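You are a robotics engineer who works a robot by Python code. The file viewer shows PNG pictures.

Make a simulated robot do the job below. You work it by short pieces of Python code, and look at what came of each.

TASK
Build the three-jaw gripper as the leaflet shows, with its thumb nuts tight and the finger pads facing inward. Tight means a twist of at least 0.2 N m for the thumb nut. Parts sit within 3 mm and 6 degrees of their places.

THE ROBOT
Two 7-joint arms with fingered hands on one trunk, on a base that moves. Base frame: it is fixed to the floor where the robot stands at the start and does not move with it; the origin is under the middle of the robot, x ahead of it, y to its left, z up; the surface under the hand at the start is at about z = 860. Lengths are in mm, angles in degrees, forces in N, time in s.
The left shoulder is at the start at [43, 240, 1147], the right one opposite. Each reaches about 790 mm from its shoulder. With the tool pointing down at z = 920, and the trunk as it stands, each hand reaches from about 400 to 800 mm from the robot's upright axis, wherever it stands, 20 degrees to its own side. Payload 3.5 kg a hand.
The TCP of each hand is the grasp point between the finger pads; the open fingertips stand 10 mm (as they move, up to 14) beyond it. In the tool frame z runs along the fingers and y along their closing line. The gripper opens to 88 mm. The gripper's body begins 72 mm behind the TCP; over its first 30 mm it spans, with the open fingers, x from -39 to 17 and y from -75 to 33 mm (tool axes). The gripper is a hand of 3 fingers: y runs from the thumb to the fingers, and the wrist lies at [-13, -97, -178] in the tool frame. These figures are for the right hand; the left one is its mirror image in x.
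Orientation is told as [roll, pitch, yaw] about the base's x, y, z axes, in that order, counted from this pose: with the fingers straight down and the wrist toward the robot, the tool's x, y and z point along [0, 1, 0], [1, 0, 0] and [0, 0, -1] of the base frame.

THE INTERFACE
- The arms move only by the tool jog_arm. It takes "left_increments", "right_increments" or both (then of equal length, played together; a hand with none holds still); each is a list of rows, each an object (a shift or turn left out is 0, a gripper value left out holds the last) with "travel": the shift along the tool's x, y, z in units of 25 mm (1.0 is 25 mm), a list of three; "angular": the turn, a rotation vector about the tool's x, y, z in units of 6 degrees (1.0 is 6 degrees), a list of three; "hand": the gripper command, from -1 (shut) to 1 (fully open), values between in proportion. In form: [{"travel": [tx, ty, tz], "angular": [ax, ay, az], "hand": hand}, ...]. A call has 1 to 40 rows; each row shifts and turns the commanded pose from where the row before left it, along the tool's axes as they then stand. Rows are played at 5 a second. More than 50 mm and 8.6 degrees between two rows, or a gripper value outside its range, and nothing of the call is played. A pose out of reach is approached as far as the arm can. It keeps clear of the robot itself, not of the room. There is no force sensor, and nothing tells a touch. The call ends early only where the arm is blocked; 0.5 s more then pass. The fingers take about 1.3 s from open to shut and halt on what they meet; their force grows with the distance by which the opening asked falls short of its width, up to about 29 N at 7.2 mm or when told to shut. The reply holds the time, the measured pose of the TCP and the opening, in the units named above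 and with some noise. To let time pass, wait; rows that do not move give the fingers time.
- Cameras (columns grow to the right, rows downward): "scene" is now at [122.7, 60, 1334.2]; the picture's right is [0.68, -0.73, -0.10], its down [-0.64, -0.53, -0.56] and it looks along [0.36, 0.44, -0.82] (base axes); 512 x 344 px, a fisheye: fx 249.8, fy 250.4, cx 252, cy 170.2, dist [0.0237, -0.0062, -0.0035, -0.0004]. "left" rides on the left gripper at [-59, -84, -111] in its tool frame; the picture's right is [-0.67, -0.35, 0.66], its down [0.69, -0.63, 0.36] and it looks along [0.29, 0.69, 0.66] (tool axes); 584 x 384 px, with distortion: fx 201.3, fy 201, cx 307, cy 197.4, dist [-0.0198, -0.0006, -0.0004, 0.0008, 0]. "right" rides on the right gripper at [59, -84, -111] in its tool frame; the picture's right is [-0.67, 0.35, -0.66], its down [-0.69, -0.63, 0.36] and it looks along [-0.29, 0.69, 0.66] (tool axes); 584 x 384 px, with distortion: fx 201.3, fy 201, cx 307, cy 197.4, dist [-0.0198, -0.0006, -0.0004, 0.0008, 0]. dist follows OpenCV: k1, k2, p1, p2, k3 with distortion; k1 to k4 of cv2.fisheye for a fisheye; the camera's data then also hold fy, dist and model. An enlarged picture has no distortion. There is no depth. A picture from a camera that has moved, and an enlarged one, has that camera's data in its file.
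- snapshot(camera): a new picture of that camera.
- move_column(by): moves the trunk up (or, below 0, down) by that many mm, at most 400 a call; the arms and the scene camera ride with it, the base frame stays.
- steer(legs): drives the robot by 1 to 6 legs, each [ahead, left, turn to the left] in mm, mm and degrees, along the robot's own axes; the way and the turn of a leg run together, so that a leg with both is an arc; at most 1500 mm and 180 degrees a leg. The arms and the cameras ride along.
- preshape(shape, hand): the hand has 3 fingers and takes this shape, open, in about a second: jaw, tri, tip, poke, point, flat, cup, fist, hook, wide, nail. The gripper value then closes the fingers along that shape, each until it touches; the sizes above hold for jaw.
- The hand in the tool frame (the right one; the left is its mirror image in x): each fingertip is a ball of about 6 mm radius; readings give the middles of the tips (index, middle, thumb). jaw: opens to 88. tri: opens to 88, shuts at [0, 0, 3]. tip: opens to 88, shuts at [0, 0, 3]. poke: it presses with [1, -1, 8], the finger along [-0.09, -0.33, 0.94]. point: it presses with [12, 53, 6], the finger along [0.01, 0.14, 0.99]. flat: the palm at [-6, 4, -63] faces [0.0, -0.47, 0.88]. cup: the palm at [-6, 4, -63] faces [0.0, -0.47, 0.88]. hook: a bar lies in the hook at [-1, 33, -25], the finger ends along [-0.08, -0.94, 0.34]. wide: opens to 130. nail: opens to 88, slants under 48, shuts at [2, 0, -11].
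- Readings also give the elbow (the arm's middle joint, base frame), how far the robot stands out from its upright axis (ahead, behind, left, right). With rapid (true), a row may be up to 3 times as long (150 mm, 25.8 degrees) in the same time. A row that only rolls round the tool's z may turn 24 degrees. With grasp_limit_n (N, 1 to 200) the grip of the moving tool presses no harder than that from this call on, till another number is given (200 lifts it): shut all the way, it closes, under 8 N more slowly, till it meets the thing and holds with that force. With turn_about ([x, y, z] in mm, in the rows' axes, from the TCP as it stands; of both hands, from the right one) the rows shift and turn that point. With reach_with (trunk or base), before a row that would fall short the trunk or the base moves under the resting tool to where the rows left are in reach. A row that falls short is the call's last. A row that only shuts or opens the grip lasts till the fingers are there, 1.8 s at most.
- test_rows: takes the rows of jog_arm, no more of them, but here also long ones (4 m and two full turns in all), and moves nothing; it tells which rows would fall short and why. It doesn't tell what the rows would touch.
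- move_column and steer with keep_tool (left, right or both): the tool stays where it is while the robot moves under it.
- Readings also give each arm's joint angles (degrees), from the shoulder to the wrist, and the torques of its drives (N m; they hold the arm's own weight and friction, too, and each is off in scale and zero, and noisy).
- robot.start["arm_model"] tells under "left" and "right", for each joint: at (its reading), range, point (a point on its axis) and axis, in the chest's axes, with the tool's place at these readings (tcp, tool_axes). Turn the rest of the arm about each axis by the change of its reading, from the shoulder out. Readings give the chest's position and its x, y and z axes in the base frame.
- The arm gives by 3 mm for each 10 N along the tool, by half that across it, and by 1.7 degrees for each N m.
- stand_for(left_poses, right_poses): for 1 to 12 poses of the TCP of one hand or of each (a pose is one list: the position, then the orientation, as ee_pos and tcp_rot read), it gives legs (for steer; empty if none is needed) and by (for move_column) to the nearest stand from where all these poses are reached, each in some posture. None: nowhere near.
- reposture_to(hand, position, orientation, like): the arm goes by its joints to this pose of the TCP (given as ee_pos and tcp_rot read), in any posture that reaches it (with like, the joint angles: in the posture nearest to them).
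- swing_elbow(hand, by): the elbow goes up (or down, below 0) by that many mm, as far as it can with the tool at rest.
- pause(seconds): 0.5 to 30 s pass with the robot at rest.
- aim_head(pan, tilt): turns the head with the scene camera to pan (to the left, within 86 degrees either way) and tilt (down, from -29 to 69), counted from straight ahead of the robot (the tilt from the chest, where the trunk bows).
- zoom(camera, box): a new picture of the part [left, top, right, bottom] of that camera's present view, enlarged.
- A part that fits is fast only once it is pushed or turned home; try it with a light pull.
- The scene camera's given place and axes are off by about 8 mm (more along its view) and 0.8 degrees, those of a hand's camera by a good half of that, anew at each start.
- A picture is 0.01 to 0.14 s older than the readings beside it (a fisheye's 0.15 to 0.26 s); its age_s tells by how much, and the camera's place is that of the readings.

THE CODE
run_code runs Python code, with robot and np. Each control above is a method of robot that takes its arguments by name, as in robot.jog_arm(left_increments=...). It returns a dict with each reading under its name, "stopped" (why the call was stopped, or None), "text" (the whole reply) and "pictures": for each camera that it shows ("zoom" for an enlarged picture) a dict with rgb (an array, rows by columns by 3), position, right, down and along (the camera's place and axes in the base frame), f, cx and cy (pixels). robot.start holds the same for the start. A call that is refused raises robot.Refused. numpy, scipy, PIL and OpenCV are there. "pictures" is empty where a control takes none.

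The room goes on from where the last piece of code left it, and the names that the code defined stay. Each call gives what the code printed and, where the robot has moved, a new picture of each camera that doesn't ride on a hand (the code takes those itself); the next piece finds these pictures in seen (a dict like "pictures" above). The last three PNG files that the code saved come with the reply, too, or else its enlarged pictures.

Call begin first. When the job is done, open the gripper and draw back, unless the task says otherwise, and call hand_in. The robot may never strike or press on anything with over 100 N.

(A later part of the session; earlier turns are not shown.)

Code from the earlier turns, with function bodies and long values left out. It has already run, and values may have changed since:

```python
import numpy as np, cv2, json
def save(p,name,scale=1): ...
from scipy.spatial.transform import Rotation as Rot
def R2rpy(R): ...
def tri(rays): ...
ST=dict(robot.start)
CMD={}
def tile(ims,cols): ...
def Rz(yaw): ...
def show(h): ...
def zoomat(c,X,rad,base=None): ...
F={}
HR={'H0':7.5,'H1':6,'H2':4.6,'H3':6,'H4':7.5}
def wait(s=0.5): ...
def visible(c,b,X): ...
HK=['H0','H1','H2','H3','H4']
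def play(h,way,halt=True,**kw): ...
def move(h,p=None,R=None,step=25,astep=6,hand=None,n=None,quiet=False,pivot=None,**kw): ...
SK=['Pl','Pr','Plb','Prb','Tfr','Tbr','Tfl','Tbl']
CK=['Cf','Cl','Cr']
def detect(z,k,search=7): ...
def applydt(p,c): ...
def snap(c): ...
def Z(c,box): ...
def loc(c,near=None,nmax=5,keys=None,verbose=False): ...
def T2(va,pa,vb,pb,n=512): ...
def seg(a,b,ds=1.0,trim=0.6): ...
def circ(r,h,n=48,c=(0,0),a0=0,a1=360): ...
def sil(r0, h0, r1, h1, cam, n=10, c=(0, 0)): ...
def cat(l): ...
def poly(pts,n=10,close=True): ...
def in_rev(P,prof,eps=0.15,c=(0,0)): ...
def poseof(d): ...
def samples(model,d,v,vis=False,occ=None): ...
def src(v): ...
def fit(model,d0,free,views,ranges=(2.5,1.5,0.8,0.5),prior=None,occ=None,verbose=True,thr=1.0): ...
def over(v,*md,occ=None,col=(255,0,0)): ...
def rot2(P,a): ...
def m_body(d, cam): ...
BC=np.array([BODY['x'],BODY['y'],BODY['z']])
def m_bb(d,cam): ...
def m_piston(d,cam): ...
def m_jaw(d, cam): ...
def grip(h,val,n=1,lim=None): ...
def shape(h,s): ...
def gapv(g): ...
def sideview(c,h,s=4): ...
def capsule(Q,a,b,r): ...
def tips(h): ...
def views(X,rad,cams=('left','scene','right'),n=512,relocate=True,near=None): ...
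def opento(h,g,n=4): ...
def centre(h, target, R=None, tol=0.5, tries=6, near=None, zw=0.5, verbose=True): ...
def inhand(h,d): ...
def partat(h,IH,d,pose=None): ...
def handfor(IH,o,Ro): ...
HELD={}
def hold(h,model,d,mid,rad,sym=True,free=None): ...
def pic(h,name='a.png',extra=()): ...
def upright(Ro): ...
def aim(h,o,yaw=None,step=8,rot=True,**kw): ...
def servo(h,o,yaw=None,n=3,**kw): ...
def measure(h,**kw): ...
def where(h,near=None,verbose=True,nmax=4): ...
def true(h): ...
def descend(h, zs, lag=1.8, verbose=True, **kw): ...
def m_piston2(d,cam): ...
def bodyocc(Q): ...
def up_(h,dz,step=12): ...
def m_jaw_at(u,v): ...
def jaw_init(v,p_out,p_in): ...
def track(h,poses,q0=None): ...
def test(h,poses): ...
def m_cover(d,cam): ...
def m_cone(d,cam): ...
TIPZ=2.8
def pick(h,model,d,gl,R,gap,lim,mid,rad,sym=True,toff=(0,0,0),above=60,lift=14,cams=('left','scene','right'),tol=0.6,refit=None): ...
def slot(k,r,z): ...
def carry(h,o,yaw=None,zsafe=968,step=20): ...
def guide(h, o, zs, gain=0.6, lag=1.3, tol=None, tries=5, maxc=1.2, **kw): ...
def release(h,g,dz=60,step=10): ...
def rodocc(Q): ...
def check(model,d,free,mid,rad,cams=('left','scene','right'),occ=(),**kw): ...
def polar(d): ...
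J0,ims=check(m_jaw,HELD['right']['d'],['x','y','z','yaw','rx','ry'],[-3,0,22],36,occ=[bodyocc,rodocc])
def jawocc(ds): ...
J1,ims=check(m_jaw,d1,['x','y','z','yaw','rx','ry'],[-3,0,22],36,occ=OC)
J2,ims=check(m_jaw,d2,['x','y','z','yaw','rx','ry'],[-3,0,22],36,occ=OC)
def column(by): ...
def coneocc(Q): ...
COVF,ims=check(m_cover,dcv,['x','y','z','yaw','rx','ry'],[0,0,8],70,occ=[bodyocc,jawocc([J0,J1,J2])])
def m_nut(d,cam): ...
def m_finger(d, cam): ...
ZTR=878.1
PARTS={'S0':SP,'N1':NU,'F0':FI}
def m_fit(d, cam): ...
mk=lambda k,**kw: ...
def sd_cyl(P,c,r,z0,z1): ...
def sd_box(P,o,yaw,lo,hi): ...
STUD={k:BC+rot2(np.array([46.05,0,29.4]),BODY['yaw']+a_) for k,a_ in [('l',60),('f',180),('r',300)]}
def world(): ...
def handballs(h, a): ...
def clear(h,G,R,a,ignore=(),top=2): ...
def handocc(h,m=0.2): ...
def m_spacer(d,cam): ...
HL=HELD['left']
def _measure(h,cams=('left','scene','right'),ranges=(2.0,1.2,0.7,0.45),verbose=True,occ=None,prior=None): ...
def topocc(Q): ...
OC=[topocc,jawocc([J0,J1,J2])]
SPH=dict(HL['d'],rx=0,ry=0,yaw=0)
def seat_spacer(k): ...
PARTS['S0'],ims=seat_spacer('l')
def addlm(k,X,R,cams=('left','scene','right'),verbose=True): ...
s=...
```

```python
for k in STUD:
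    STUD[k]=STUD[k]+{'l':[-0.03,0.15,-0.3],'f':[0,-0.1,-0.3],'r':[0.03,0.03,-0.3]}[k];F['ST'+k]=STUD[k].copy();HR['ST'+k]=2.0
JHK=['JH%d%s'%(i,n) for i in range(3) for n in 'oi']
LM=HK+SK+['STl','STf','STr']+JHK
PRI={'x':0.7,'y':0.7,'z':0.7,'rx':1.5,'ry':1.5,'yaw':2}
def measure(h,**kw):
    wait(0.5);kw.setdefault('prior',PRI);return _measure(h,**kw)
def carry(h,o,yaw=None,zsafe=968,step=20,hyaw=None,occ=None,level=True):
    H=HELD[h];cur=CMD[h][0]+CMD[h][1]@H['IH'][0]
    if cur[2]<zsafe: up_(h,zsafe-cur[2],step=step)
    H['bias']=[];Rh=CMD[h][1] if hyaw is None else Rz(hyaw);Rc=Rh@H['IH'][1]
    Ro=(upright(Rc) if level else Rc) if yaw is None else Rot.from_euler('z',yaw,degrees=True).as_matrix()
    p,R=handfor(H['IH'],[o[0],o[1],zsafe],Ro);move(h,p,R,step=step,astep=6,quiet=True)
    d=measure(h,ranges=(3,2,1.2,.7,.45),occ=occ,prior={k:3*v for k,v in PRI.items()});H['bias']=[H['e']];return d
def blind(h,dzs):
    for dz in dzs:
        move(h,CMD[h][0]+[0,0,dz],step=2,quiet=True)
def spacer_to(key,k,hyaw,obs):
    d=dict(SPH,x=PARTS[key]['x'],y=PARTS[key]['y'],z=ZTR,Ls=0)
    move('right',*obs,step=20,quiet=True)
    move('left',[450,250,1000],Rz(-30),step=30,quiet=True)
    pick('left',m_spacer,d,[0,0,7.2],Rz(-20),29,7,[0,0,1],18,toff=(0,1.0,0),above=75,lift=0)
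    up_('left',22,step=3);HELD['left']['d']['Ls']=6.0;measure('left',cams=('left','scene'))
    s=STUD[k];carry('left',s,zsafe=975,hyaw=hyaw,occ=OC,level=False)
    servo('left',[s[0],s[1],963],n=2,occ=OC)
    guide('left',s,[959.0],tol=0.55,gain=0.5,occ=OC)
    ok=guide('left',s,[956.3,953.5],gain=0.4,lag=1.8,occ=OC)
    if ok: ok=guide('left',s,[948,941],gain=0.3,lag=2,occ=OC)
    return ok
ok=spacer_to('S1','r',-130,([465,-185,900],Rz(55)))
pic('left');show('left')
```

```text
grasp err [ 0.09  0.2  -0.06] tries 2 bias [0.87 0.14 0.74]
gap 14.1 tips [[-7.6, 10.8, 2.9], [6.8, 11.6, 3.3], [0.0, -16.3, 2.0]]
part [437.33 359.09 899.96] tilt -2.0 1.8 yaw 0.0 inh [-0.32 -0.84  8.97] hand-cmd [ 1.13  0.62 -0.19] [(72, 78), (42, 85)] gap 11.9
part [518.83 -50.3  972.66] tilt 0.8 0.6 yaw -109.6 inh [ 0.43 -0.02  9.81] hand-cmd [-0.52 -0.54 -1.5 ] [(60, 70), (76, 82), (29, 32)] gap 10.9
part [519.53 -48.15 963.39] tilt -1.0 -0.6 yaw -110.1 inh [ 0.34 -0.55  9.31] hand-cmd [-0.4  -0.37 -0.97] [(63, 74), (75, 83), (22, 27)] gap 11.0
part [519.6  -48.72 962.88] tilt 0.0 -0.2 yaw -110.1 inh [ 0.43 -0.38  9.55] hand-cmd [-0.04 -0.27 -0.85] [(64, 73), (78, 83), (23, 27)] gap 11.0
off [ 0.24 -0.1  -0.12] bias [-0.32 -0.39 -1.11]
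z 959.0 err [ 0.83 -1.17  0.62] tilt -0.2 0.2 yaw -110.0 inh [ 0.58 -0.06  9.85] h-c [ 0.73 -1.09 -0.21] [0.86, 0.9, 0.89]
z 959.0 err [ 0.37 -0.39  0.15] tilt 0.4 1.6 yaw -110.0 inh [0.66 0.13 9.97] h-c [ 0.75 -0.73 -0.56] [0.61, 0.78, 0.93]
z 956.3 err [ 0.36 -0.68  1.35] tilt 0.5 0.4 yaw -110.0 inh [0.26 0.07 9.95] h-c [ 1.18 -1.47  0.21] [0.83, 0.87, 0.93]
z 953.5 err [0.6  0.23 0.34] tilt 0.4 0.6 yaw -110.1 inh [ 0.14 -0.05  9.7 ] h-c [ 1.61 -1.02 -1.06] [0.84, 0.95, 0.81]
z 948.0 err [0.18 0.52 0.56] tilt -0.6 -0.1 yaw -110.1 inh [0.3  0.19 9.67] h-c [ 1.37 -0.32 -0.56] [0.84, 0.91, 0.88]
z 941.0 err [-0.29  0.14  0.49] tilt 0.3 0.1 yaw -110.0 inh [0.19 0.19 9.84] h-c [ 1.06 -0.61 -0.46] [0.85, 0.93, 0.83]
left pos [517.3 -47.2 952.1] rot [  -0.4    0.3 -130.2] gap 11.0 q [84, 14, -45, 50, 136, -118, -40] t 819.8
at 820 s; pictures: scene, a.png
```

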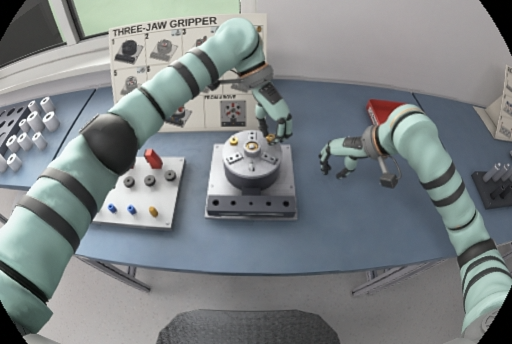

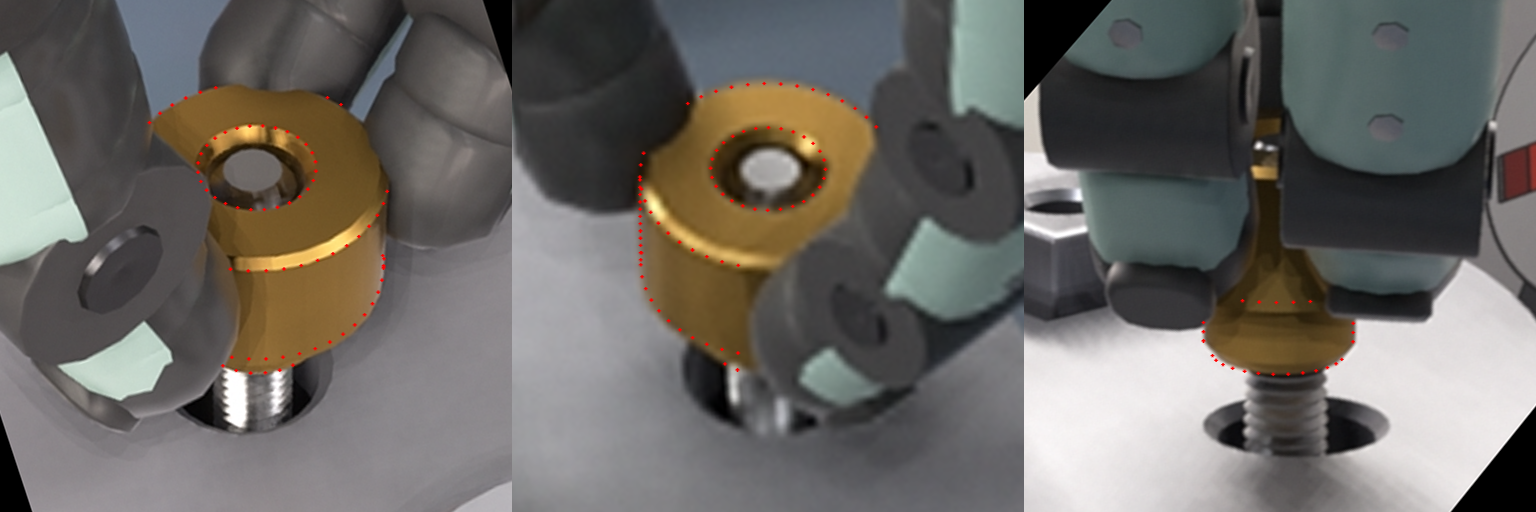

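```python
s=STUD['r']
ok=guide('left',s,[937,934.5,932,930.3,929.3],gain=0.2,lag=2.2,occ=OC)
release('left',27,55)
move('left',[480,40,1005],Rz(-70),quiet=True)
PARTS['S1x'],ims=seat_spacer('r')
COVF,ims2=check(m_cover,COVF,['x','y','z','yaw'],[0,0,8],70,occ=[bodyocc,jawocc([J0,J1,J2])])
save(tile(ims,3),'a.png')
```

```text
z 937.0 err [-0.15  0.38  0.33] tilt -0.0 -0.5 yaw -110.1 inh [ 0.41  0.33 10.06] h-c [ 1.09 -0.09 -0.59] [0.85, 0.89, 0.67]
z 934.5 err [-0.03  0.61  0.47] tilt 0.6 -0.8 yaw -110.1 inh [0.33 0.09 9.59] h-c [ 1.06 -0.05 -0.93] [0.86, 0.87]
z 932.0 err [-0.19  0.57  1.1 ] tilt 4.8 0.8 yaw -110.1 inh [0.64 0.55 9.11] h-c [ 0.95  0.62 -0.78] [0.87, 0.86, 0.57]
z 930.3 err [0.12 0.24 0.38] tilt 6.4 0.5 yaw -110.1 inh [ 0.5   0.45 10.01] h-c [ 1.32  0.25 -0.59] [0.88, 0.77, 0.89]
z 929.3 err [0.19 0.32 1.03] tilt 6.4 0.6 yaw -110.1 inh [0.25 0.34 9.95] h-c [ 1.58  0.15 -0.01] [0.87, 0.72, 1.0]
{'x': 519.78, 'y': -48.53, 'z': 930.07} inliers [(97, 113), (103, 115), (82, 103)]
off stud [  0.43   0.09 930.07]
{'x': 496.87, 'y': -8.13, 'z': 922.15, 'yaw': -0.62} inliers [(230, 268), (261, 305), (208, 256)]
at 834 s; pictures: scene, a.png
```

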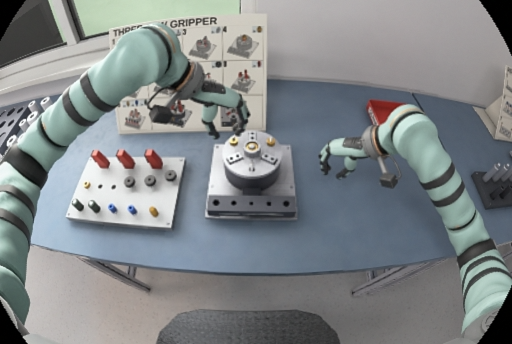

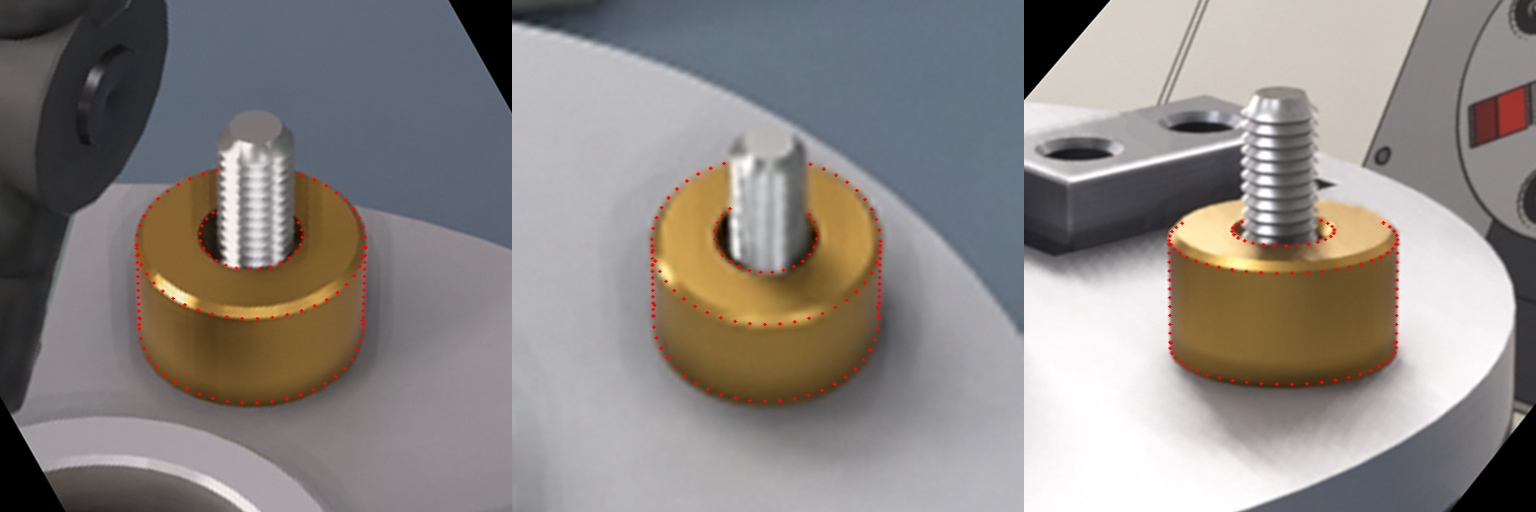

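```python
PARTS['S1']=PARTS.pop('S1x')
def refresh_jaws(keys=None,verbose=True):
    wait();base=[k for k in LM if k not in JHK]
    for c in ['left','scene','right']: loc(c,BC,nmax=7,keys=base)
    for k in keys or JHK:
        X0=F[k].copy();rs=addlm(k,X0,3.9,verbose=False)
        if len(rs)>=2:
            X,r=tri(rs)
            if max(r)<0.3:
                # keep the known height
                pts=[o+d*(936.12-o[2])/d[2] for o,d in rs];w=np.array([d[2]**2 for o,d in rs]);X=np.average(pts,0,w);F[k]=X
            if verbose: print(k,X,X-X0,np.round(r,2))
move('right',[470,-170,990],Rz(55),step=20,quiet=True);move('left',[490,120,1000],Rz(-50),quiet=True)
refresh_jaws()
ok=spacer_to('S2','f',-105,([500,-170,900],Rz(75)))
s=STUD['f']
if ok: ok=guide('left',s,[937,934.5,932,930.3,929.3],gain=0.2,lag=2.2,occ=OC)
pic('left');show('left')
```

```text
JH0o [544.78  -9.14 936.12] [ 0.06  0.09 -0.02] [0.06 0.1  0.08]
JH0i [530.77  -8.75 936.12] [ 0.07  0.06 -0.03] [0.06 0.09 0.06]
JH1o [474.22  33.87 936.12] [ 0.07 -0.01 -0.01] [0.09 0.07 0.07]
JH1i [480.99  21.61 936.12] [ 0.05  0.01 -0.02] [0.07 0.06 0.06]
JH2o [472.95 -49.02 936.12] [ 0.07  0.01 -0.09] [0.12 0.13 0.16]
JH2i [480.21 -37.   936.12] [ 0.05 -0.   -0.07] [0.11 0.1  0.13]
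grasp err [0.82 0.17 0.53] tries 4 bias [ 0.93  1.78 -0.14]
gap 11.3 tips [[-8.0, 9.6, 3.8], [7.9, 10.4, 2.7], [-0.2, -13.8, 2.3]]
part [440.6  399.25 899.31] tilt -0.1 2.2 yaw -0.1 inh [ 1.15  0.52 10.46] hand-cmd [ 1.85  1.41 -0.23] [(49, 67), (65, 87)] gap 12.1
part [452.07  -6.04 971.66] tilt 2.2 0.1 yaw -85.2 inh [ 1.46 -0.59  9.96] hand-cmd [ 0.34  0.4  -3.87] [(50, 64), (66, 74), (29, 39)] gap 10.8
part [452.41  -7.57 962.74] tilt -1.3 0.7 yaw -85.2 inh [ 1.52 -0.36 10.13] hand-cmd [ 1.54  0.44 -2.33] [(50, 63), (68, 73), (31, 39)] gap 10.8
part [452.04  -8.21 963.4 ] tilt 1.7 -2.8 yaw -85.1 inh [ 2.05 -0.23 10.18] hand-cmd [ 1.2  -0.16 -1.84] [(56, 65), (64, 68), (25, 32)] gap 10.1
off [ 0.96 -0.74  0.4 ] bias [ 1.03  0.23 -2.68]
z 959.0 err [1.41 0.37 0.93] tilt 2.0 -4.3 yaw -85.2 inh [ 2.25 -0.45  9.91] h-c [ 1.85  0.42 -2.07] [0.83, 0.99, 0.83]
z 959.0 err [ 0.52 -0.36  1.5 ] tilt 1.5 -4.3 yaw -85.2 inh [ 2.33 -0.27 10.09] h-c [ 1.62  0.1  -1.32] [0.84, 0.99, 0.87]
z 959.0 err [-0.25  0.05  1.93] tilt 1.7 -4.1 yaw -85.0 inh [ 2.21 -0.39 10.01] h-c [ 1.2   0.18 -0.96] [0.86, 0.97, 0.9]
LAG
z 956.3 err [-0.02  0.01  2.78] tilt 1.6 -4.0 yaw -85.0 inh [ 2.24 -0.3  10.1 ] h-c [1.29 0.32 0.18] [0.89, 0.97, 0.84]
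LAG
left pos [447.6  -7.8 970. ] rot [   0.9   -0.6 -105.2] gap 11.6 q [71, 35, -46, 97, 122, -94, -8] t 868.6
at 869 s; pictures: scene, a.png
```

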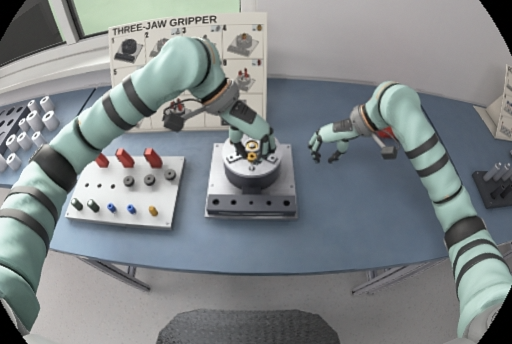

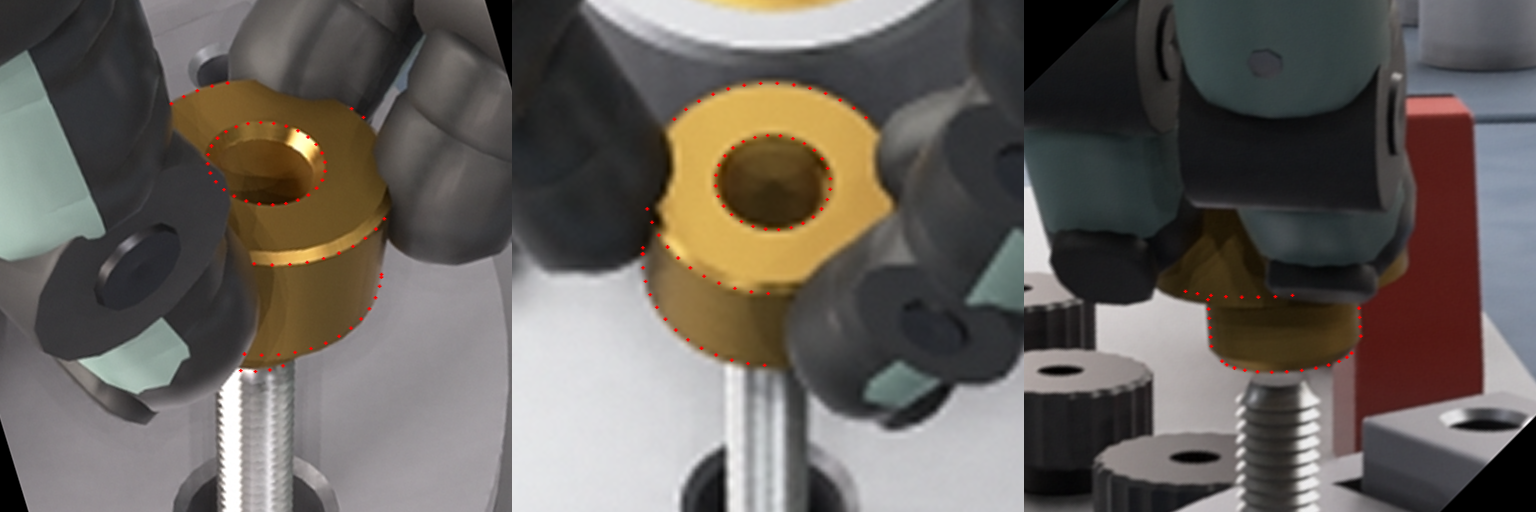

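```python
def guide(h,o,zs,gain=0.5,lag=1.6,tol=None,tries=5,maxc=1.2,**kw):
    H=HELD[h];o=np.array(o,float)
    for z in zs:
        for t in range(tries if tol else 1):
            cur=poseof(H['d'])[0];c=np.clip(gain*(o[:2]-cur[:2]),-maxc,maxc)
            p=CMD[h][0].copy();p[:2]+=c;p[2]+=(z-cur[2])*(1 if t==0 else 0.5);move(h,p,step=2.5,quiet=True)
            d=measure(h,verbose=False,**kw);e=poseof(d)[0]-[o[0],o[1],z]
            print('z %.1f err'%z,e,'tilt %.1f %.1f yaw %.1f'%(d['rx'],d['ry'],d['yaw']),'inh',H['IH'][0],'h-c',H['e'],[round(a/max(b_,1),1) for a,b_ in d['_inl']])
            if tol is None or np.linalg.norm(e[:2])<tol: break
        if e[2]>lag: print('LAG');return False
    return True
HL=HELD['left'];HL['bias']=[HL['e']]*3
servo('left',[s[0],s[1],960.5],n=1,occ=OC)
guide('left',s,[958.8],tol=0.55,occ=OC)
ok=guide('left',s,[956.3,953.5],gain=0.4,lag=1.8,occ=OC)
if ok: ok=guide('left',s,[948,941,937,934.5,932,930.3,929.5],gain=0.25,lag=2,occ=OC)
pic('left')
```

```text
part [451.8   -7.79 960.1 ] tilt -0.2 -0.3 yaw -85.1 inh [ 2.13 -0.49  9.79] hand-cmd [ 1.73 -0.19 -0.58] [(53, 65), (66, 71), (23, 33)] gap 11.6
off [ 0.72 -0.32 -0.4 ] bias [ 1.4   0.19 -0.01]
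z 958.8 err [-0.06  0.44 -0.69] tilt -0.2 -0.6 yaw -85.0 inh [ 2.3  -0.27 10.08] h-c [ 1.2   0.72 -0.99] [0.8, 0.9, 0.7]
z 956.3 err [-0.33 -0.54 -0.11] tilt -0.4 1.7 yaw -85.0 inh [ 1.59 -0.7   9.57] h-c [ 1.52 -0.69 -1.63] [0.9, 0.9, 0.8]
z 953.5 err [ 0.19  0.25 -0.84] tilt -1.2 -0.6 yaw -85.1 inh [ 1.62 -0.51  9.98] h-c [ 1.94  0.09 -2.04] [0.8, 0.9, 0.5]
z 948.0 err [-0.5  -0.58  0.6 ] tilt -0.3 -0.5 yaw -85.1 inh [ 2.26 -0.77  9.93] h-c [ 0.58 -0.76 -1.4 ] [0.9, 1.0, 0.7]
z 941.0 err [-0.06 -0.64  1.72] tilt -0.8 3.1 yaw -85.1 inh [ 1.55 -0.28  9.85] h-c [ 1.74 -0.65  0.22] [0.9, 0.9, 0.8]
z 937.0 err [-0.1  -0.88 -0.93] tilt -0.9 0.5 yaw -85.0 inh [ 1.87 -0.16 10.51] h-c [ 1.46 -0.86 -0.05] [0.7, 0.8, 0.8]
z 934.5 err [-0.14 -0.64 -0.1 ] tilt -1.8 1.0 yaw -85.1 inh [ 1.64 -0.   10.58] h-c [ 1.71 -0.72 -0.05] [0.8, 0.9, 0.6]
z 932.0 err [-0.37  0.08 -0.57] tilt 1.9 1.9 yaw -84.9 inh [ 1.85 -0.73 11.64] h-c [ 1.1  -0.77  0.5 ] [0.6, 0.8, 0.8]
z 930.3 err [-0.09  0.    0.21] tilt 6.1 -0.2 yaw -85.0 inh [ 1.69 -1.09 11.3 ] h-c [ 1.37 -1.25  0.36] [0.8, 0.9, 1.0]
z 929.5 err [-0.01  0.64  1.26] tilt 7.9 -1.4 yaw -85.1 inh [ 1.92 -0.76 10.57] h-c [ 1.17 -0.29  0.87] [0.9, 1.0, 0.8]
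at 883 s; pictures: scene, a.png
```

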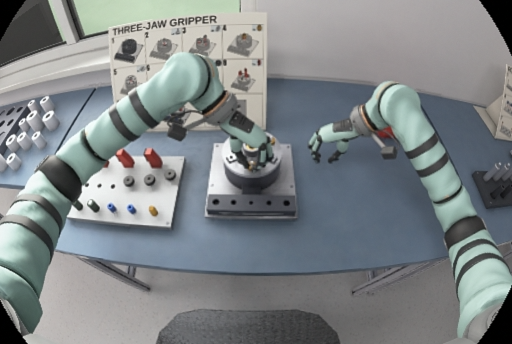

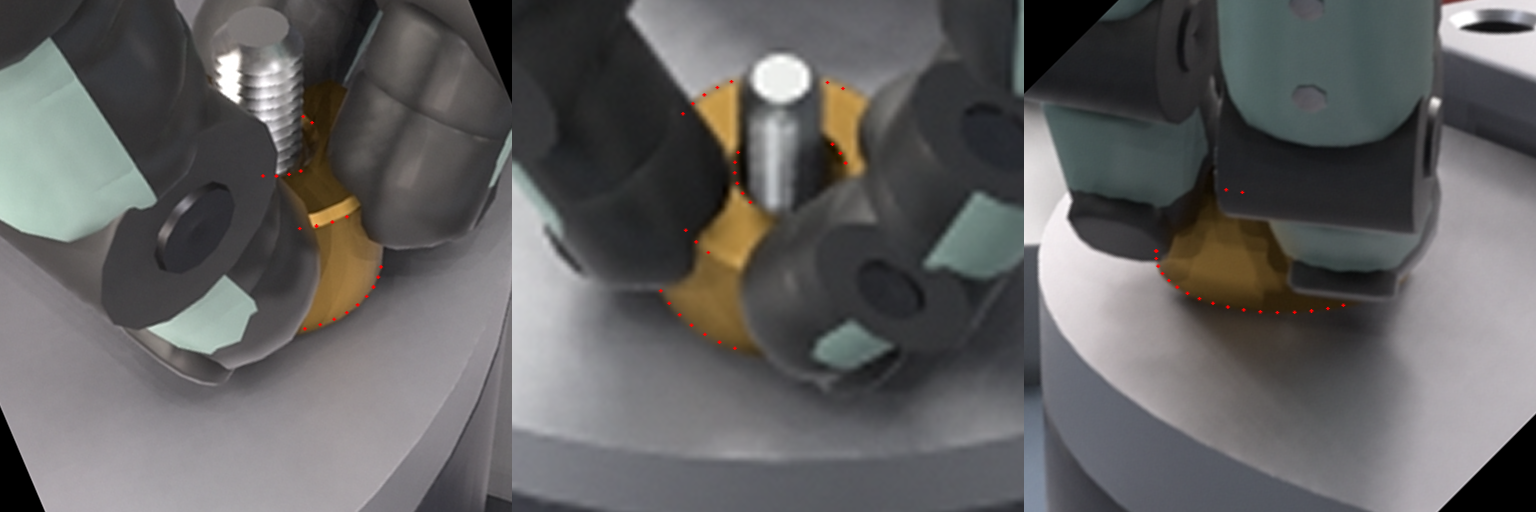

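```python
release('left',27,55)
move('left',[480,90,1005],Rz(-60),quiet=True)
PARTS['S2'],ims=seat_spacer('f')
PARTS['S0'],ims2=seat_spacer('l')
for k in ['N0','N1','N2']:
    print(k,[(y,clear('left',poseof(PARTS[k])[0]+[0,0,11.5],Rz(y),24,(k,'tray'),1)[0]) for y in (15,0,-15,-30,-45,-60,-75,-90)])
for z in [952,953.5,956]:
  for k,s in STUD.items():
    print(z,k,[(y,clear('left',[s[0],s[1],z],Rz(y),22.5,('stud'+k,'cover','S0','S1','S2'),1)[0][1]) for y in range(30,-151,-15)])
save(tile(ims,3),'a.png')
```

```text
{'x': 451.17, 'y': -7.25, 'z': 930.06} inliers [(100, 113), (104, 114), (81, 104)]
off stud [  0.09   0.22 930.06]
{'x': 521.15, 'y': 31.33, 'z': 929.8} inliers [(88, 102), (100, 114), (7, 10)]
off stud [  0.22   0.09 929.8 ]
N0 [(15, ('F0', 5.4)), (0, ('F0', 14.0)), (-15, ('N1', 21.8)), (-30, ('N1', 14.7)), (-45, ('N1', 8.2)), (-60, ('N1', 3.4)), (-75, ('N1', 1.9)), (-90, ('N1', 4.2))]
N1 [(15, ('F0', -8.6)), (0, ('F0', -7.9)), (-15, ('F0', -8.7)), (-30, ('F0', -7.0)), (-45, ('N0', -1.4)), (-60, ('N0', -3.5)), (-75, ('N0', -2.1)), (-90, ('N0', -3.4))]
N2 [(15, ('F1', 0.9)), (0, ('F1', -2.0)), (-15, ('F1', 3.0)), (-30, ('F0', 11.3)), (-45, ('N1', 6.6)), (-60, ('N1', 0.4)), (-75, ('N1', -1.1)), (-90, ('N1', -0.2))]
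952 l [(30, 4.4), (15, 9.4), (0, 11.9), (-15, 14.7), (-30, 15.0), (-45, 12.0), (-60, 8.9), (-75, 3.4), (-90, -0.1), (-105, -1.6), (-120, 0.3), (-135, -1.5), (-150, -0.4)]
952 f [(30, -0.2), (15, -1.7), (0, 0.2), (-15, -1.6), (-30, -0.5), (-45, 2.7), (-60, 8.0), (-75, 11.7), (-90, 14.5), (-105, 15.7), (-120, 12.6), (-135, 10.1), (-150, 5.0)]
952 r [(30, 13.8), (15, 15.0), (0, 12.1), (-15, 10.1), (-30, 5.0), (-45, 1.3), (-60, -0.7), (-75, 0.9), (-90, 4.3), (-105, 9.3), (-120, 11.8), (-135, 14.6), (-150, 14.3)]
953.5 l [(30, 5.0), (15, 9.8), (0, 13.1), (-15, 15.8), (-30, 16.0), (-45, 13.2), (-60, 9.3), (-75, 4.2), (-90, 0.6), (-105, -1.5), (-120, 0.5), (-135, -1.5), (-150, 0.1)]
953.5 f [(30, 0.5), (15, -1.6), (0, 0.4), (-15, -1.6), (-30, -0.0), (-45, 3.5), (-60, 8.4), (-75, 12.9), (-90, 15.5), (-105, 16.7), (-120, 13.8), (-135, 10.5), (-150, 5.5)]
953.5 r [(30, 14.9), (15, 16.0), (0, 13.2), (-15, 10.5), (-30, 5.5), (-45, 1.6), (-60, -0.6), (-75, 1.0), (-90, 4.9), (-105, 9.7), (-120, 13.0), (-135, 15.6), (-150, 15.3)]
956 l [(30, 6.2), (15, 10.7), (0, 15.2), (-15, 17.6), (-30, 17.8), (-45, 15.3), (-60, 10.2), (-75, 5.6), (-90, 1.7), (-105, 0.6), (-120, 1.7), (-135, 0.6), (-150, 1.4)]
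956 f [(30, 1.7), (15, 0.6), (0, 1.6), (-15, 0.6), (-30, 1.3), (-45, 5.0), (-60, 9.4), (-75, 14.9), (-90, 17.4), (-105, 18.4), (-120, 15.8), (-135, 11.3), (-150, 6.7)]
956 r [(30, 16.8), (15, 17.8), (0, 15.3), (-15, 11.4), (-30, 6.7), (-45, 2.5), (-60, 0.9), (-75, 2.0), (-90, 6.1), (-105, 10.6), (-120, 15.2), (-135, 17.4), (-150, 17.2)]
at 889 s; pictures: scene, a.png
```

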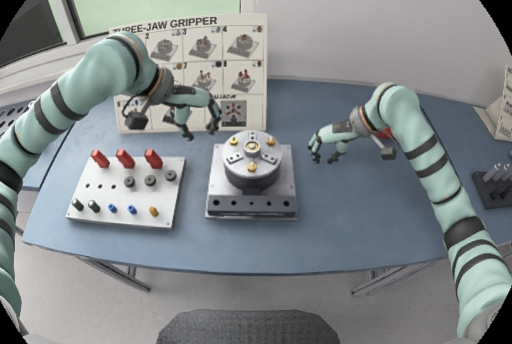

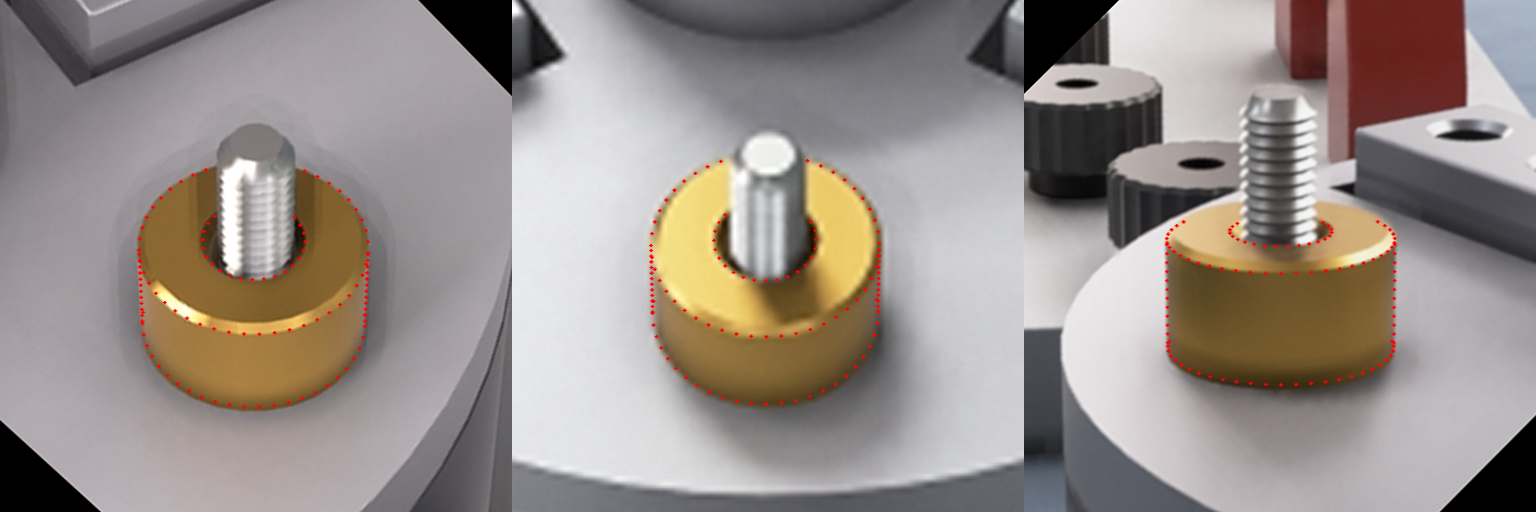

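```python
def spocc(Q):
    m=np.zeros(Q.shape[:-1],bool)
    for s in STUD.values(): m|=(np.hypot(Q[...,0]-s[0],Q[...,1]-s[1])<8.9)&(Q[...,2]<940)
    return m
OC=[topocc,jawocc([J0,J1,J2]),spocc]
move('right',[455,-160,920],Rz(50),step=20,quiet=True)
move('left',[455,170,1000],Rz(-25),step=30,quiet=True)
dn=pick('left',m_nut,PARTS['N0'],[0,0,11.3],Rz(-20),37,10,[0,0,8],20,toff=(0,0.8,0),above=70,lift=0)
up_('left',15,step=3);measure('left')
s=STUD['l'];carry('left',s,zsafe=968,hyaw=-20,occ=OC,level=False)
HL=HELD['left'];d=fit(m_nut,HL['d'],['x','y','z','rx','ry','rc','h0'],HL['V'],occ=HL['oc'],ranges=(1.5,.8,.5));HL['d']=d;HL['IH']=inhand('left',d)
servo('left',[s[0],s[1],957],n=2,occ=OC)
pic('left')
```

```text
grasp err [0.51 0.95 0.37] tries 4 bias [ 0.76  0.64 -0.5 ]
gap 18.9 tips [[-7.6, 17.6, 4.5], [8.6, 15.9, 3.3], [0.4, -15.1, 1.4]]
part [464.5  172.04 894.18] tilt 1.1 1.7 yaw -0.1 inh [-1.16  2.01 14.28] hand-cmd [0.51 0.8  1.05] [(65, 91), (80, 102), (54, 69)] gap 18.7
part [522.74  31.53 967.18] tilt 0.5 1.8 yaw -0.0 inh [-0.87  2.25 14.32] hand-cmd [ 1.48  0.15 -0.77] [(66, 90), (63, 78), (82, 110)] gap 18.6
{'x': 522.82, 'y': 31.51, 'z': 967.17, 'rx': 0.46, 'ry': 1.67, 'rc': 8.03, 'h0': 4.75} inliers [(66, 91), (65, 80), (88, 110)]
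part [521.98  31.3  957.59] tilt 0.6 0.4 yaw -0.1 inh [-0.69  2.11 14.34] hand-cmd [2.07 0.   0.2 ] [(67, 91), (48, 79), (78, 109)] gap 18.6
part [520.79  31.51 956.62] tilt 0.5 -2.0 yaw -0.1 inh [-1.05  1.77 13.86] hand-cmd [ 1.6   0.53 -1.07] [(54, 87), (41, 77), (91, 109)] gap 17.0
off [-0.13  0.27 -0.38] bias [ 1.72  0.23 -0.55]
at 911 s; pictures: scene, a.png
```

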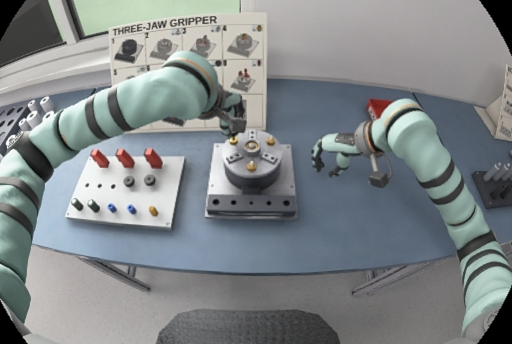

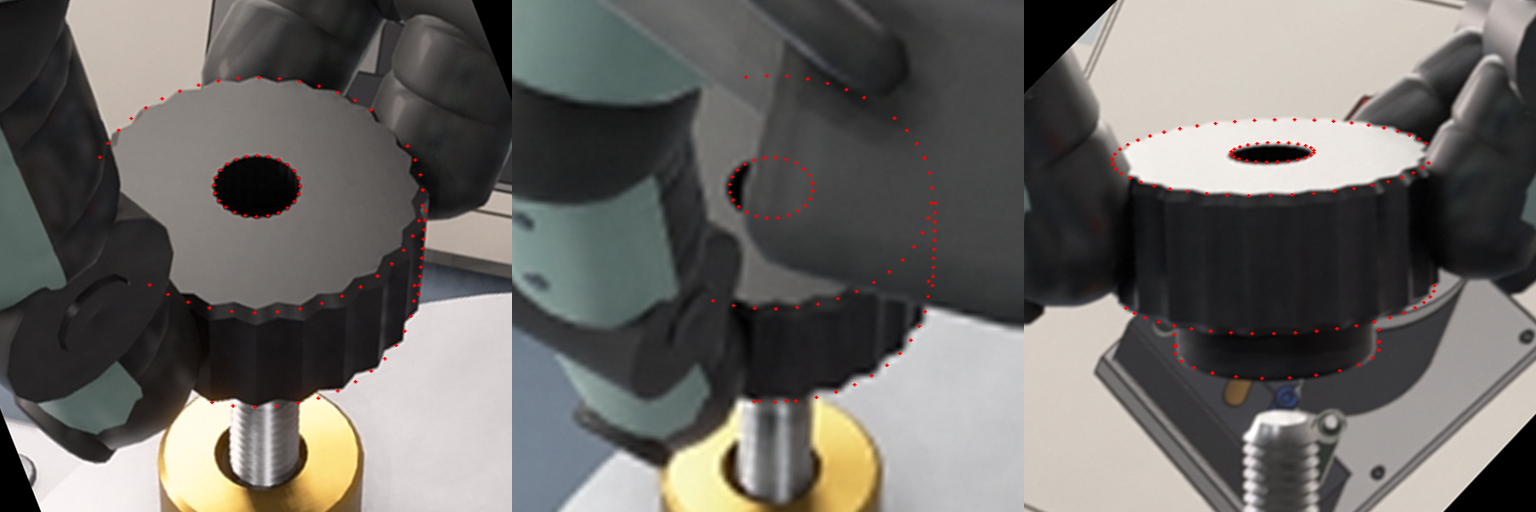

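```python
LR=('left','right')
servo('left',[s[0],s[1],954.5],n=1,occ=OC,cams=LR)
guide('left',s,[952.6],tol=0.45,occ=OC,cams=LR)
ok=guide('left',s,[950.5,949,947.5,946,944.5,943,941.5],gain=0.4,lag=1.3,occ=OC,cams=LR)
pic('left');print(ST['left_joint torques'])
```

```text
part [521.06  31.3  953.47] tilt -0.4 -0.4 yaw -0.1 inh [-1.    1.97 14.  ] hand-cmd [ 1.28  0.32 -1.37] [(58, 88), (95, 110)] gap 17.0
off [ 0.13  0.06 -1.03] bias [ 1.61  0.25 -0.75]
z 952.6 err [ 0.02 -1.02  0.01] tilt -0.4 -0.3 yaw -0.1 inh [-1.29  1.6  13.55] h-c [ 1.71 -0.62 -1.79] [0.7, 0.8]
z 952.6 err [ 0.03 -1.03  0.07] tilt -0.5 -0.7 yaw -0.1 inh [-1.35  1.59 13.49] h-c [ 1.78 -1.12 -1.77] [0.7, 0.9]
z 952.6 err [-0.21 -0.18  0.33] tilt -0.3 -0.5 yaw 0.1 inh [-0.67  2.35 14.57] h-c [ 0.59 -1.16 -0.39] [0.7, 0.8]
z 950.5 err [-0.62 -0.04  0.04] tilt -2.1 1.5 yaw -0.2 inh [-0.89  2.44 14.46] h-c [ 0.1  -0.89 -0.5 ] [0.7, 0.8]
z 949.0 err [ 0.2  -0.16  0.42] tilt -3.3 1.4 yaw -0.0 inh [-0.78  2.33 14.48] h-c [ 0.76 -1.13 -0.1 ] [0.7, 0.7]
z 947.5 err [ 0.99  0.03 -0.28] tilt -3.4 1.5 yaw -0.1 inh [-0.13  3.16 15.56] h-c [ 0.6  -1.3   0.69] [0.7, 0.7]
z 946.0 err [-0.35 -0.35  0.53] tilt -4.5 0.1 yaw 0.0 inh [-1.19  2.32 13.9 ] h-c [ 0.83 -1.03 -0.48] [0.8, 0.8]
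z 944.5 err [-0.37 -0.67  0.64] tilt -4.1 -0.2 yaw -0.1 inh [-1.45  2.66 13.63] h-c [ 0.42 -1.08 -0.15] [0.7, 0.8]
z 943.0 err [-0.06 -0.47  1.06] tilt -1.3 -0.1 yaw -0.2 inh [-1.72  2.74 13.24] h-c [ 0.6  -0.9   0.48] [0.8, 0.9]
z 941.5 err [ 0.08 -0.36  2.5 ] tilt -0.8 -0.1 yaw -0.0 inh [-1.28  2.67 12.49] h-c [ 0.63 -1.52  2.3 ] [0.7, 0.9]
LAG
[8.6, 2.2, 3.03, 0.58, 0.36, -0.13, 0.07]
at 922 s; pictures: scene, a.png
```

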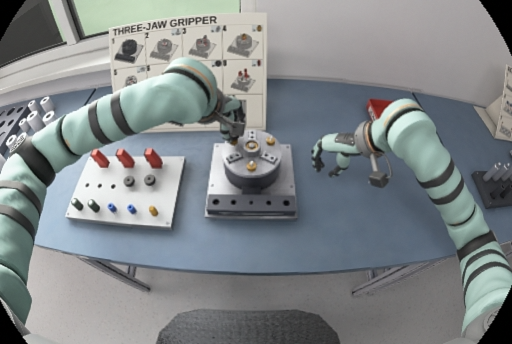

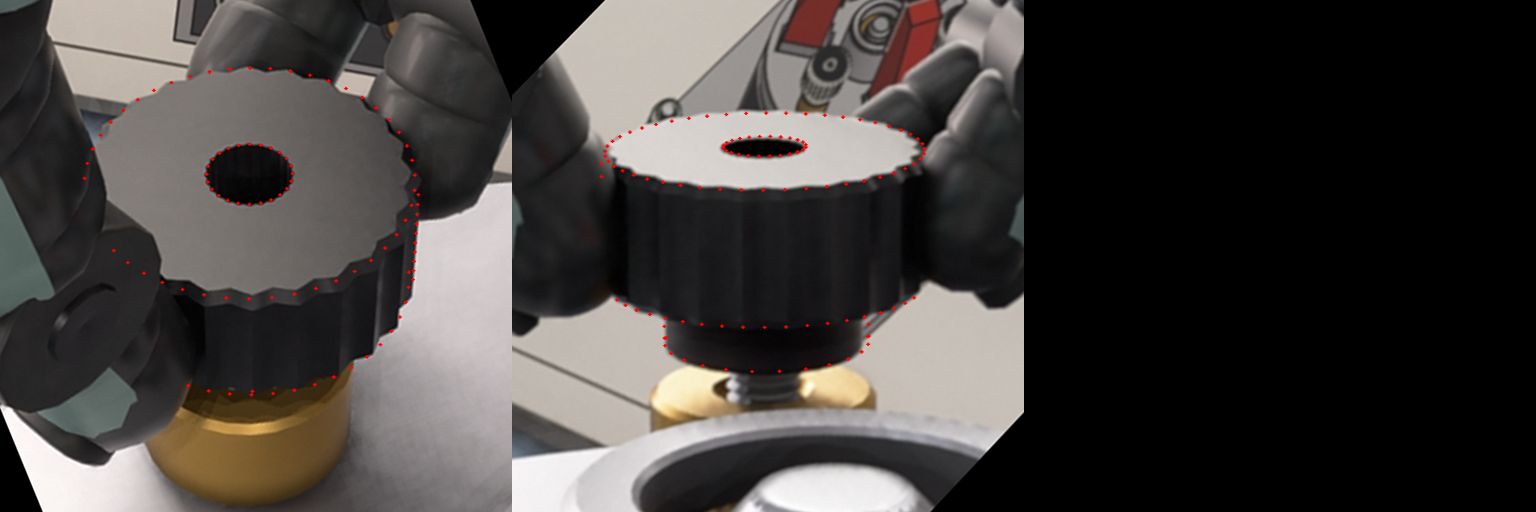

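```python
def twist(h,deg,pivot,dz=0,astep=8,hand=None,**kw):
    p0,Ra=CMD[h];c=p0+Ra@np.array(pivot,float);n=max(1,int(np.ceil(abs(deg)/astep-1e-9)));way=[]
    for i in range(1,n+1):
        Q=Rot.from_euler('z',deg*i/n,degrees=True).as_matrix();way.append((c+Q@(p0-c)+[0,0,dz*i/n],Q@Ra,hand))
    return play(h,way,**kw)
def yawof(h): return R2rpy(CMD[h][1])[2]
def rotdev(h):
    p,R=true(h);return np.degrees(Rot.from_matrix(R@CMD[h][1].T).as_rotvec())
up_('left',1.5)
pv=HL['IH'][0].copy()
for i in range(3):
    twist('left',-20,pv,dz=-0.05);d=measure('left',occ=OC,cams=('left','scene','right'));print(yawof('left'),rotdev('left'),ST['left_joint torques'])
pic('left')
```

```text
part [520.68  30.91 943.85] tilt -0.9 1.4 yaw -19.9 inh [-1.41  2.4  12.78] hand-cmd [ 0.65 -1.65  0.97] [(80, 97), (91, 109), (88, 117)] gap 19.8
-39.93987192660543 [-0.22 -0.01  0.14] [10.12, 2.61, 3.98, 1.03, 0.18, -0.09, 0.08]
part [520.61  31.12 943.87] tilt 0.2 1.6 yaw -40.2 inh [-1.28  2.33 12.99] hand-cmd [ 0.47 -1.77  1.24] [(70, 90), (82, 95), (77, 106)] gap 20.3
-59.95047709737885 [ 0.07  0.   -0.17] [10.88, 3.13, 4.4, 0.76, -0.2, -0.13, 0.02]
part [520.66  31.08 943.71] tilt -0.1 1.9 yaw -60.0 inh [-1.36  3.04 13.23] hand-cmd [ 0.37 -1.15  1.33] [(67, 89), (80, 94), (67, 87)] gap 20.1
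-79.9611672213635 [0.   0.08 0.04] [11.71, 3.19, 4.3, 0.74, -0.36, -0.07, 0.02]
at 927 s; pictures: scene, a.png
```

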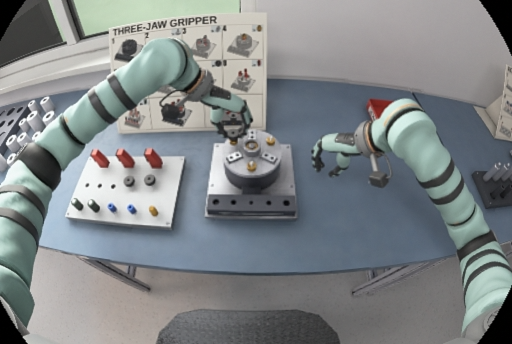

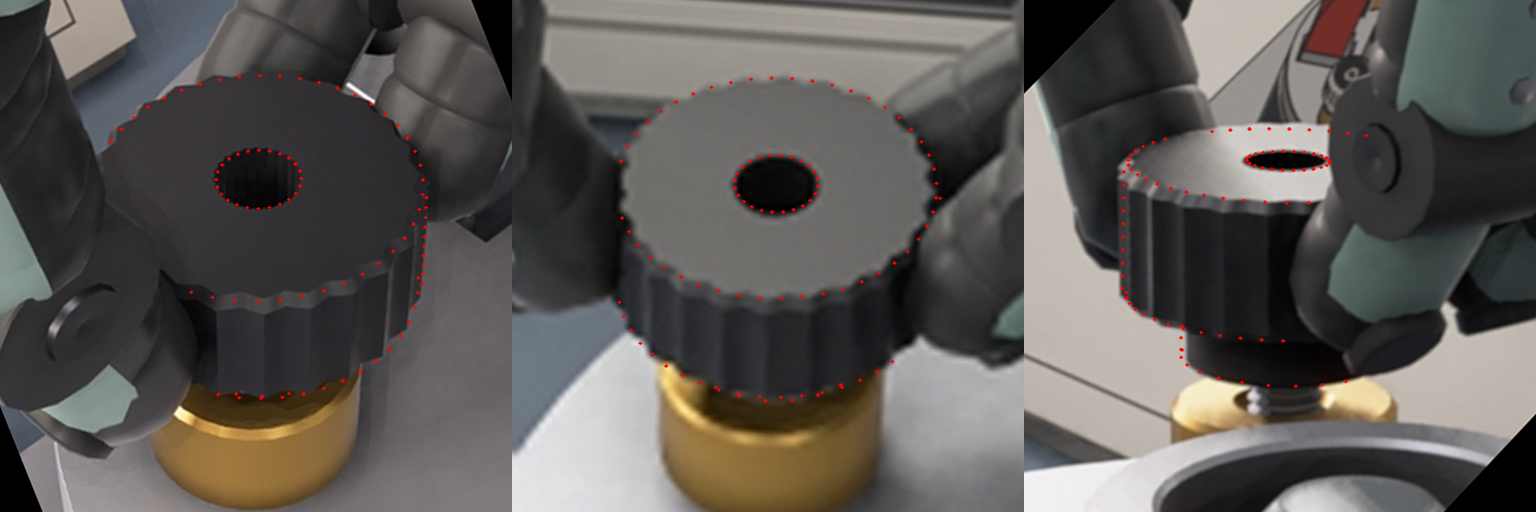

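```python
NUT={}
def nutmeas(k,h,cams=('left','scene','right')):
    d0=NUT[k];o=poseof(d0)[0];V=[v for v in views(o+[0,0,8],20,cams,near=o) if 'position' in v];oc=[handocc(h)]+OC
    pr={'x':.3,'y':.3,'z':.6}
    d=fit(m_nut,d0,['x','y','z'],V,ranges=(1.2,.7,.45),occ=oc,verbose=False,prior=pr)
    good=[v for v,(a,b) in zip(V,d['_inl']) if a>0.55*b]
    if 1<=len(good)<len(V): d=fit(m_nut,d0,['x','y','z'],good,ranges=(1.2,.7,.45),occ=oc,verbose=False,prior=pr)
    NUT[k]=dict(d,x=STUD[k][0],y=STUD[k][1]);NUT[k+'V']=[over(v,(m_nut,d),occ=oc) for v in V];return d
PV=np.array([0,0.8,0]);SB={}
def nutpose(k,yaw,gz=12):
    R=Rz(yaw);return np.array([STUD[k][0],STUD[k][1],NUT[k]['z']+gz])-R@(PV+[0,0,TIPZ]),R
def goto_yaw(h,k,yaw,gz=12,astep=8):
    # open hand: swing round the stud to this turn and centre there
    b=np.mean(SB[(h,k)][-3:],0) if SB.get((h,k)) else np.zeros(3)
    p,R=nutpose(k,yaw,gz);move(h,p-b,R,astep=astep,step=10,quiet=True,pivot=PV)
    for i in range(3):
        pt,_=where(h,STUD[k],False);SB.setdefault((h,k),[]).append(pt-CMD[h][0]);e=pt-p
        if np.linalg.norm(e*[1,1,.7])<1.1 or i==2: break
        move(h,CMD[h][0]-0.7*e,quiet=True)
    return e
def stroke(h,k,y0,y1,lim=10,gz=12,gopen=34):
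    e=goto_yaw(h,k,y0,gz)
    grip(h,-1,lim=lim);wait();r0=rotdev(h)[2];t0_=ST[h+'_joint torques']
    twist(h,y1-y0,PV,dz=(y1-y0)/360-0.2);wait()
    r1=rotdev(h)[2];t1=ST[h+'_joint torques'];tp=np.array(ST[h+'_fingertips'])[:,:2].ravel()
    opento(h,gopen,n=2);wait();r2=rotdev(h)[2];t2=ST[h+'_joint torques']
    d=nutmeas(k,h);print('z %.2f'%d['z'],'xy',poseof(d)[0][:2]-STUD[k][:2],d['_inl'],'e',e,'rot %.2f %.2f %.2f'%(r0,r1,r2),'tau7 %.2f %.2f %.2f'%(t0_[6],t1[6],t2[6]),'tips',tp)
    return d
NUT['l']=dict(HL['d'],rx=0,ry=0,yaw=0,x=STUD['l'][0],y=STUD['l'][1])
up_('left',1.0);opento('left',34,n=2);wait()
print(nutmeas('l','left')['z'])
for i in range(4): stroke('left','l',15,-75)
save(tile(NUT['lV'],3),'a.png')
```

```text
943.9444933957851
z 943.74 xy [-0.17 -0.09] [(81, 117), (85, 122), (89, 120)] e [ 0.67 -0.75 -0.32] rot 0.11 0.04 0.01 tau7 0.20 0.05 0.11 tips [ -8.3  14.3   6.9  14.4  -0.3 -17.7]
z 943.52 xy [-0.06 -0.13] [(81, 117), (86, 122), (81, 112)] e [-0.15 -0.9  -0.33] rot -0.21 -0.11 -0.12 tau7 0.09 0.12 0.11 tips [ -7.4  14.8   7.1  16.1  -0.1 -15.4]
z 943.26 xy [-0.01 -0.03] [(83, 119), (85, 122), (77, 107)] e [-0.08  0.16 -0.1 ] rot -0.15 -0.06 -0.05 tau7 0.13 0.07 0.14 tips [ -7.1  15.2   6.5  14.4   0.3 -16. ]
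z 942.95 xy [-0.19 -0.07] [(77, 118), (93, 122), (83, 120)] e [ 0.   -0.22  0.01] rot 0.00 -0.11 -0.04 tau7 0.17 0.11 0.15 tips [ -8.9  14.7   7.8  14.9   0.  -16. ]
at 972 s; pictures: scene, a.png
```

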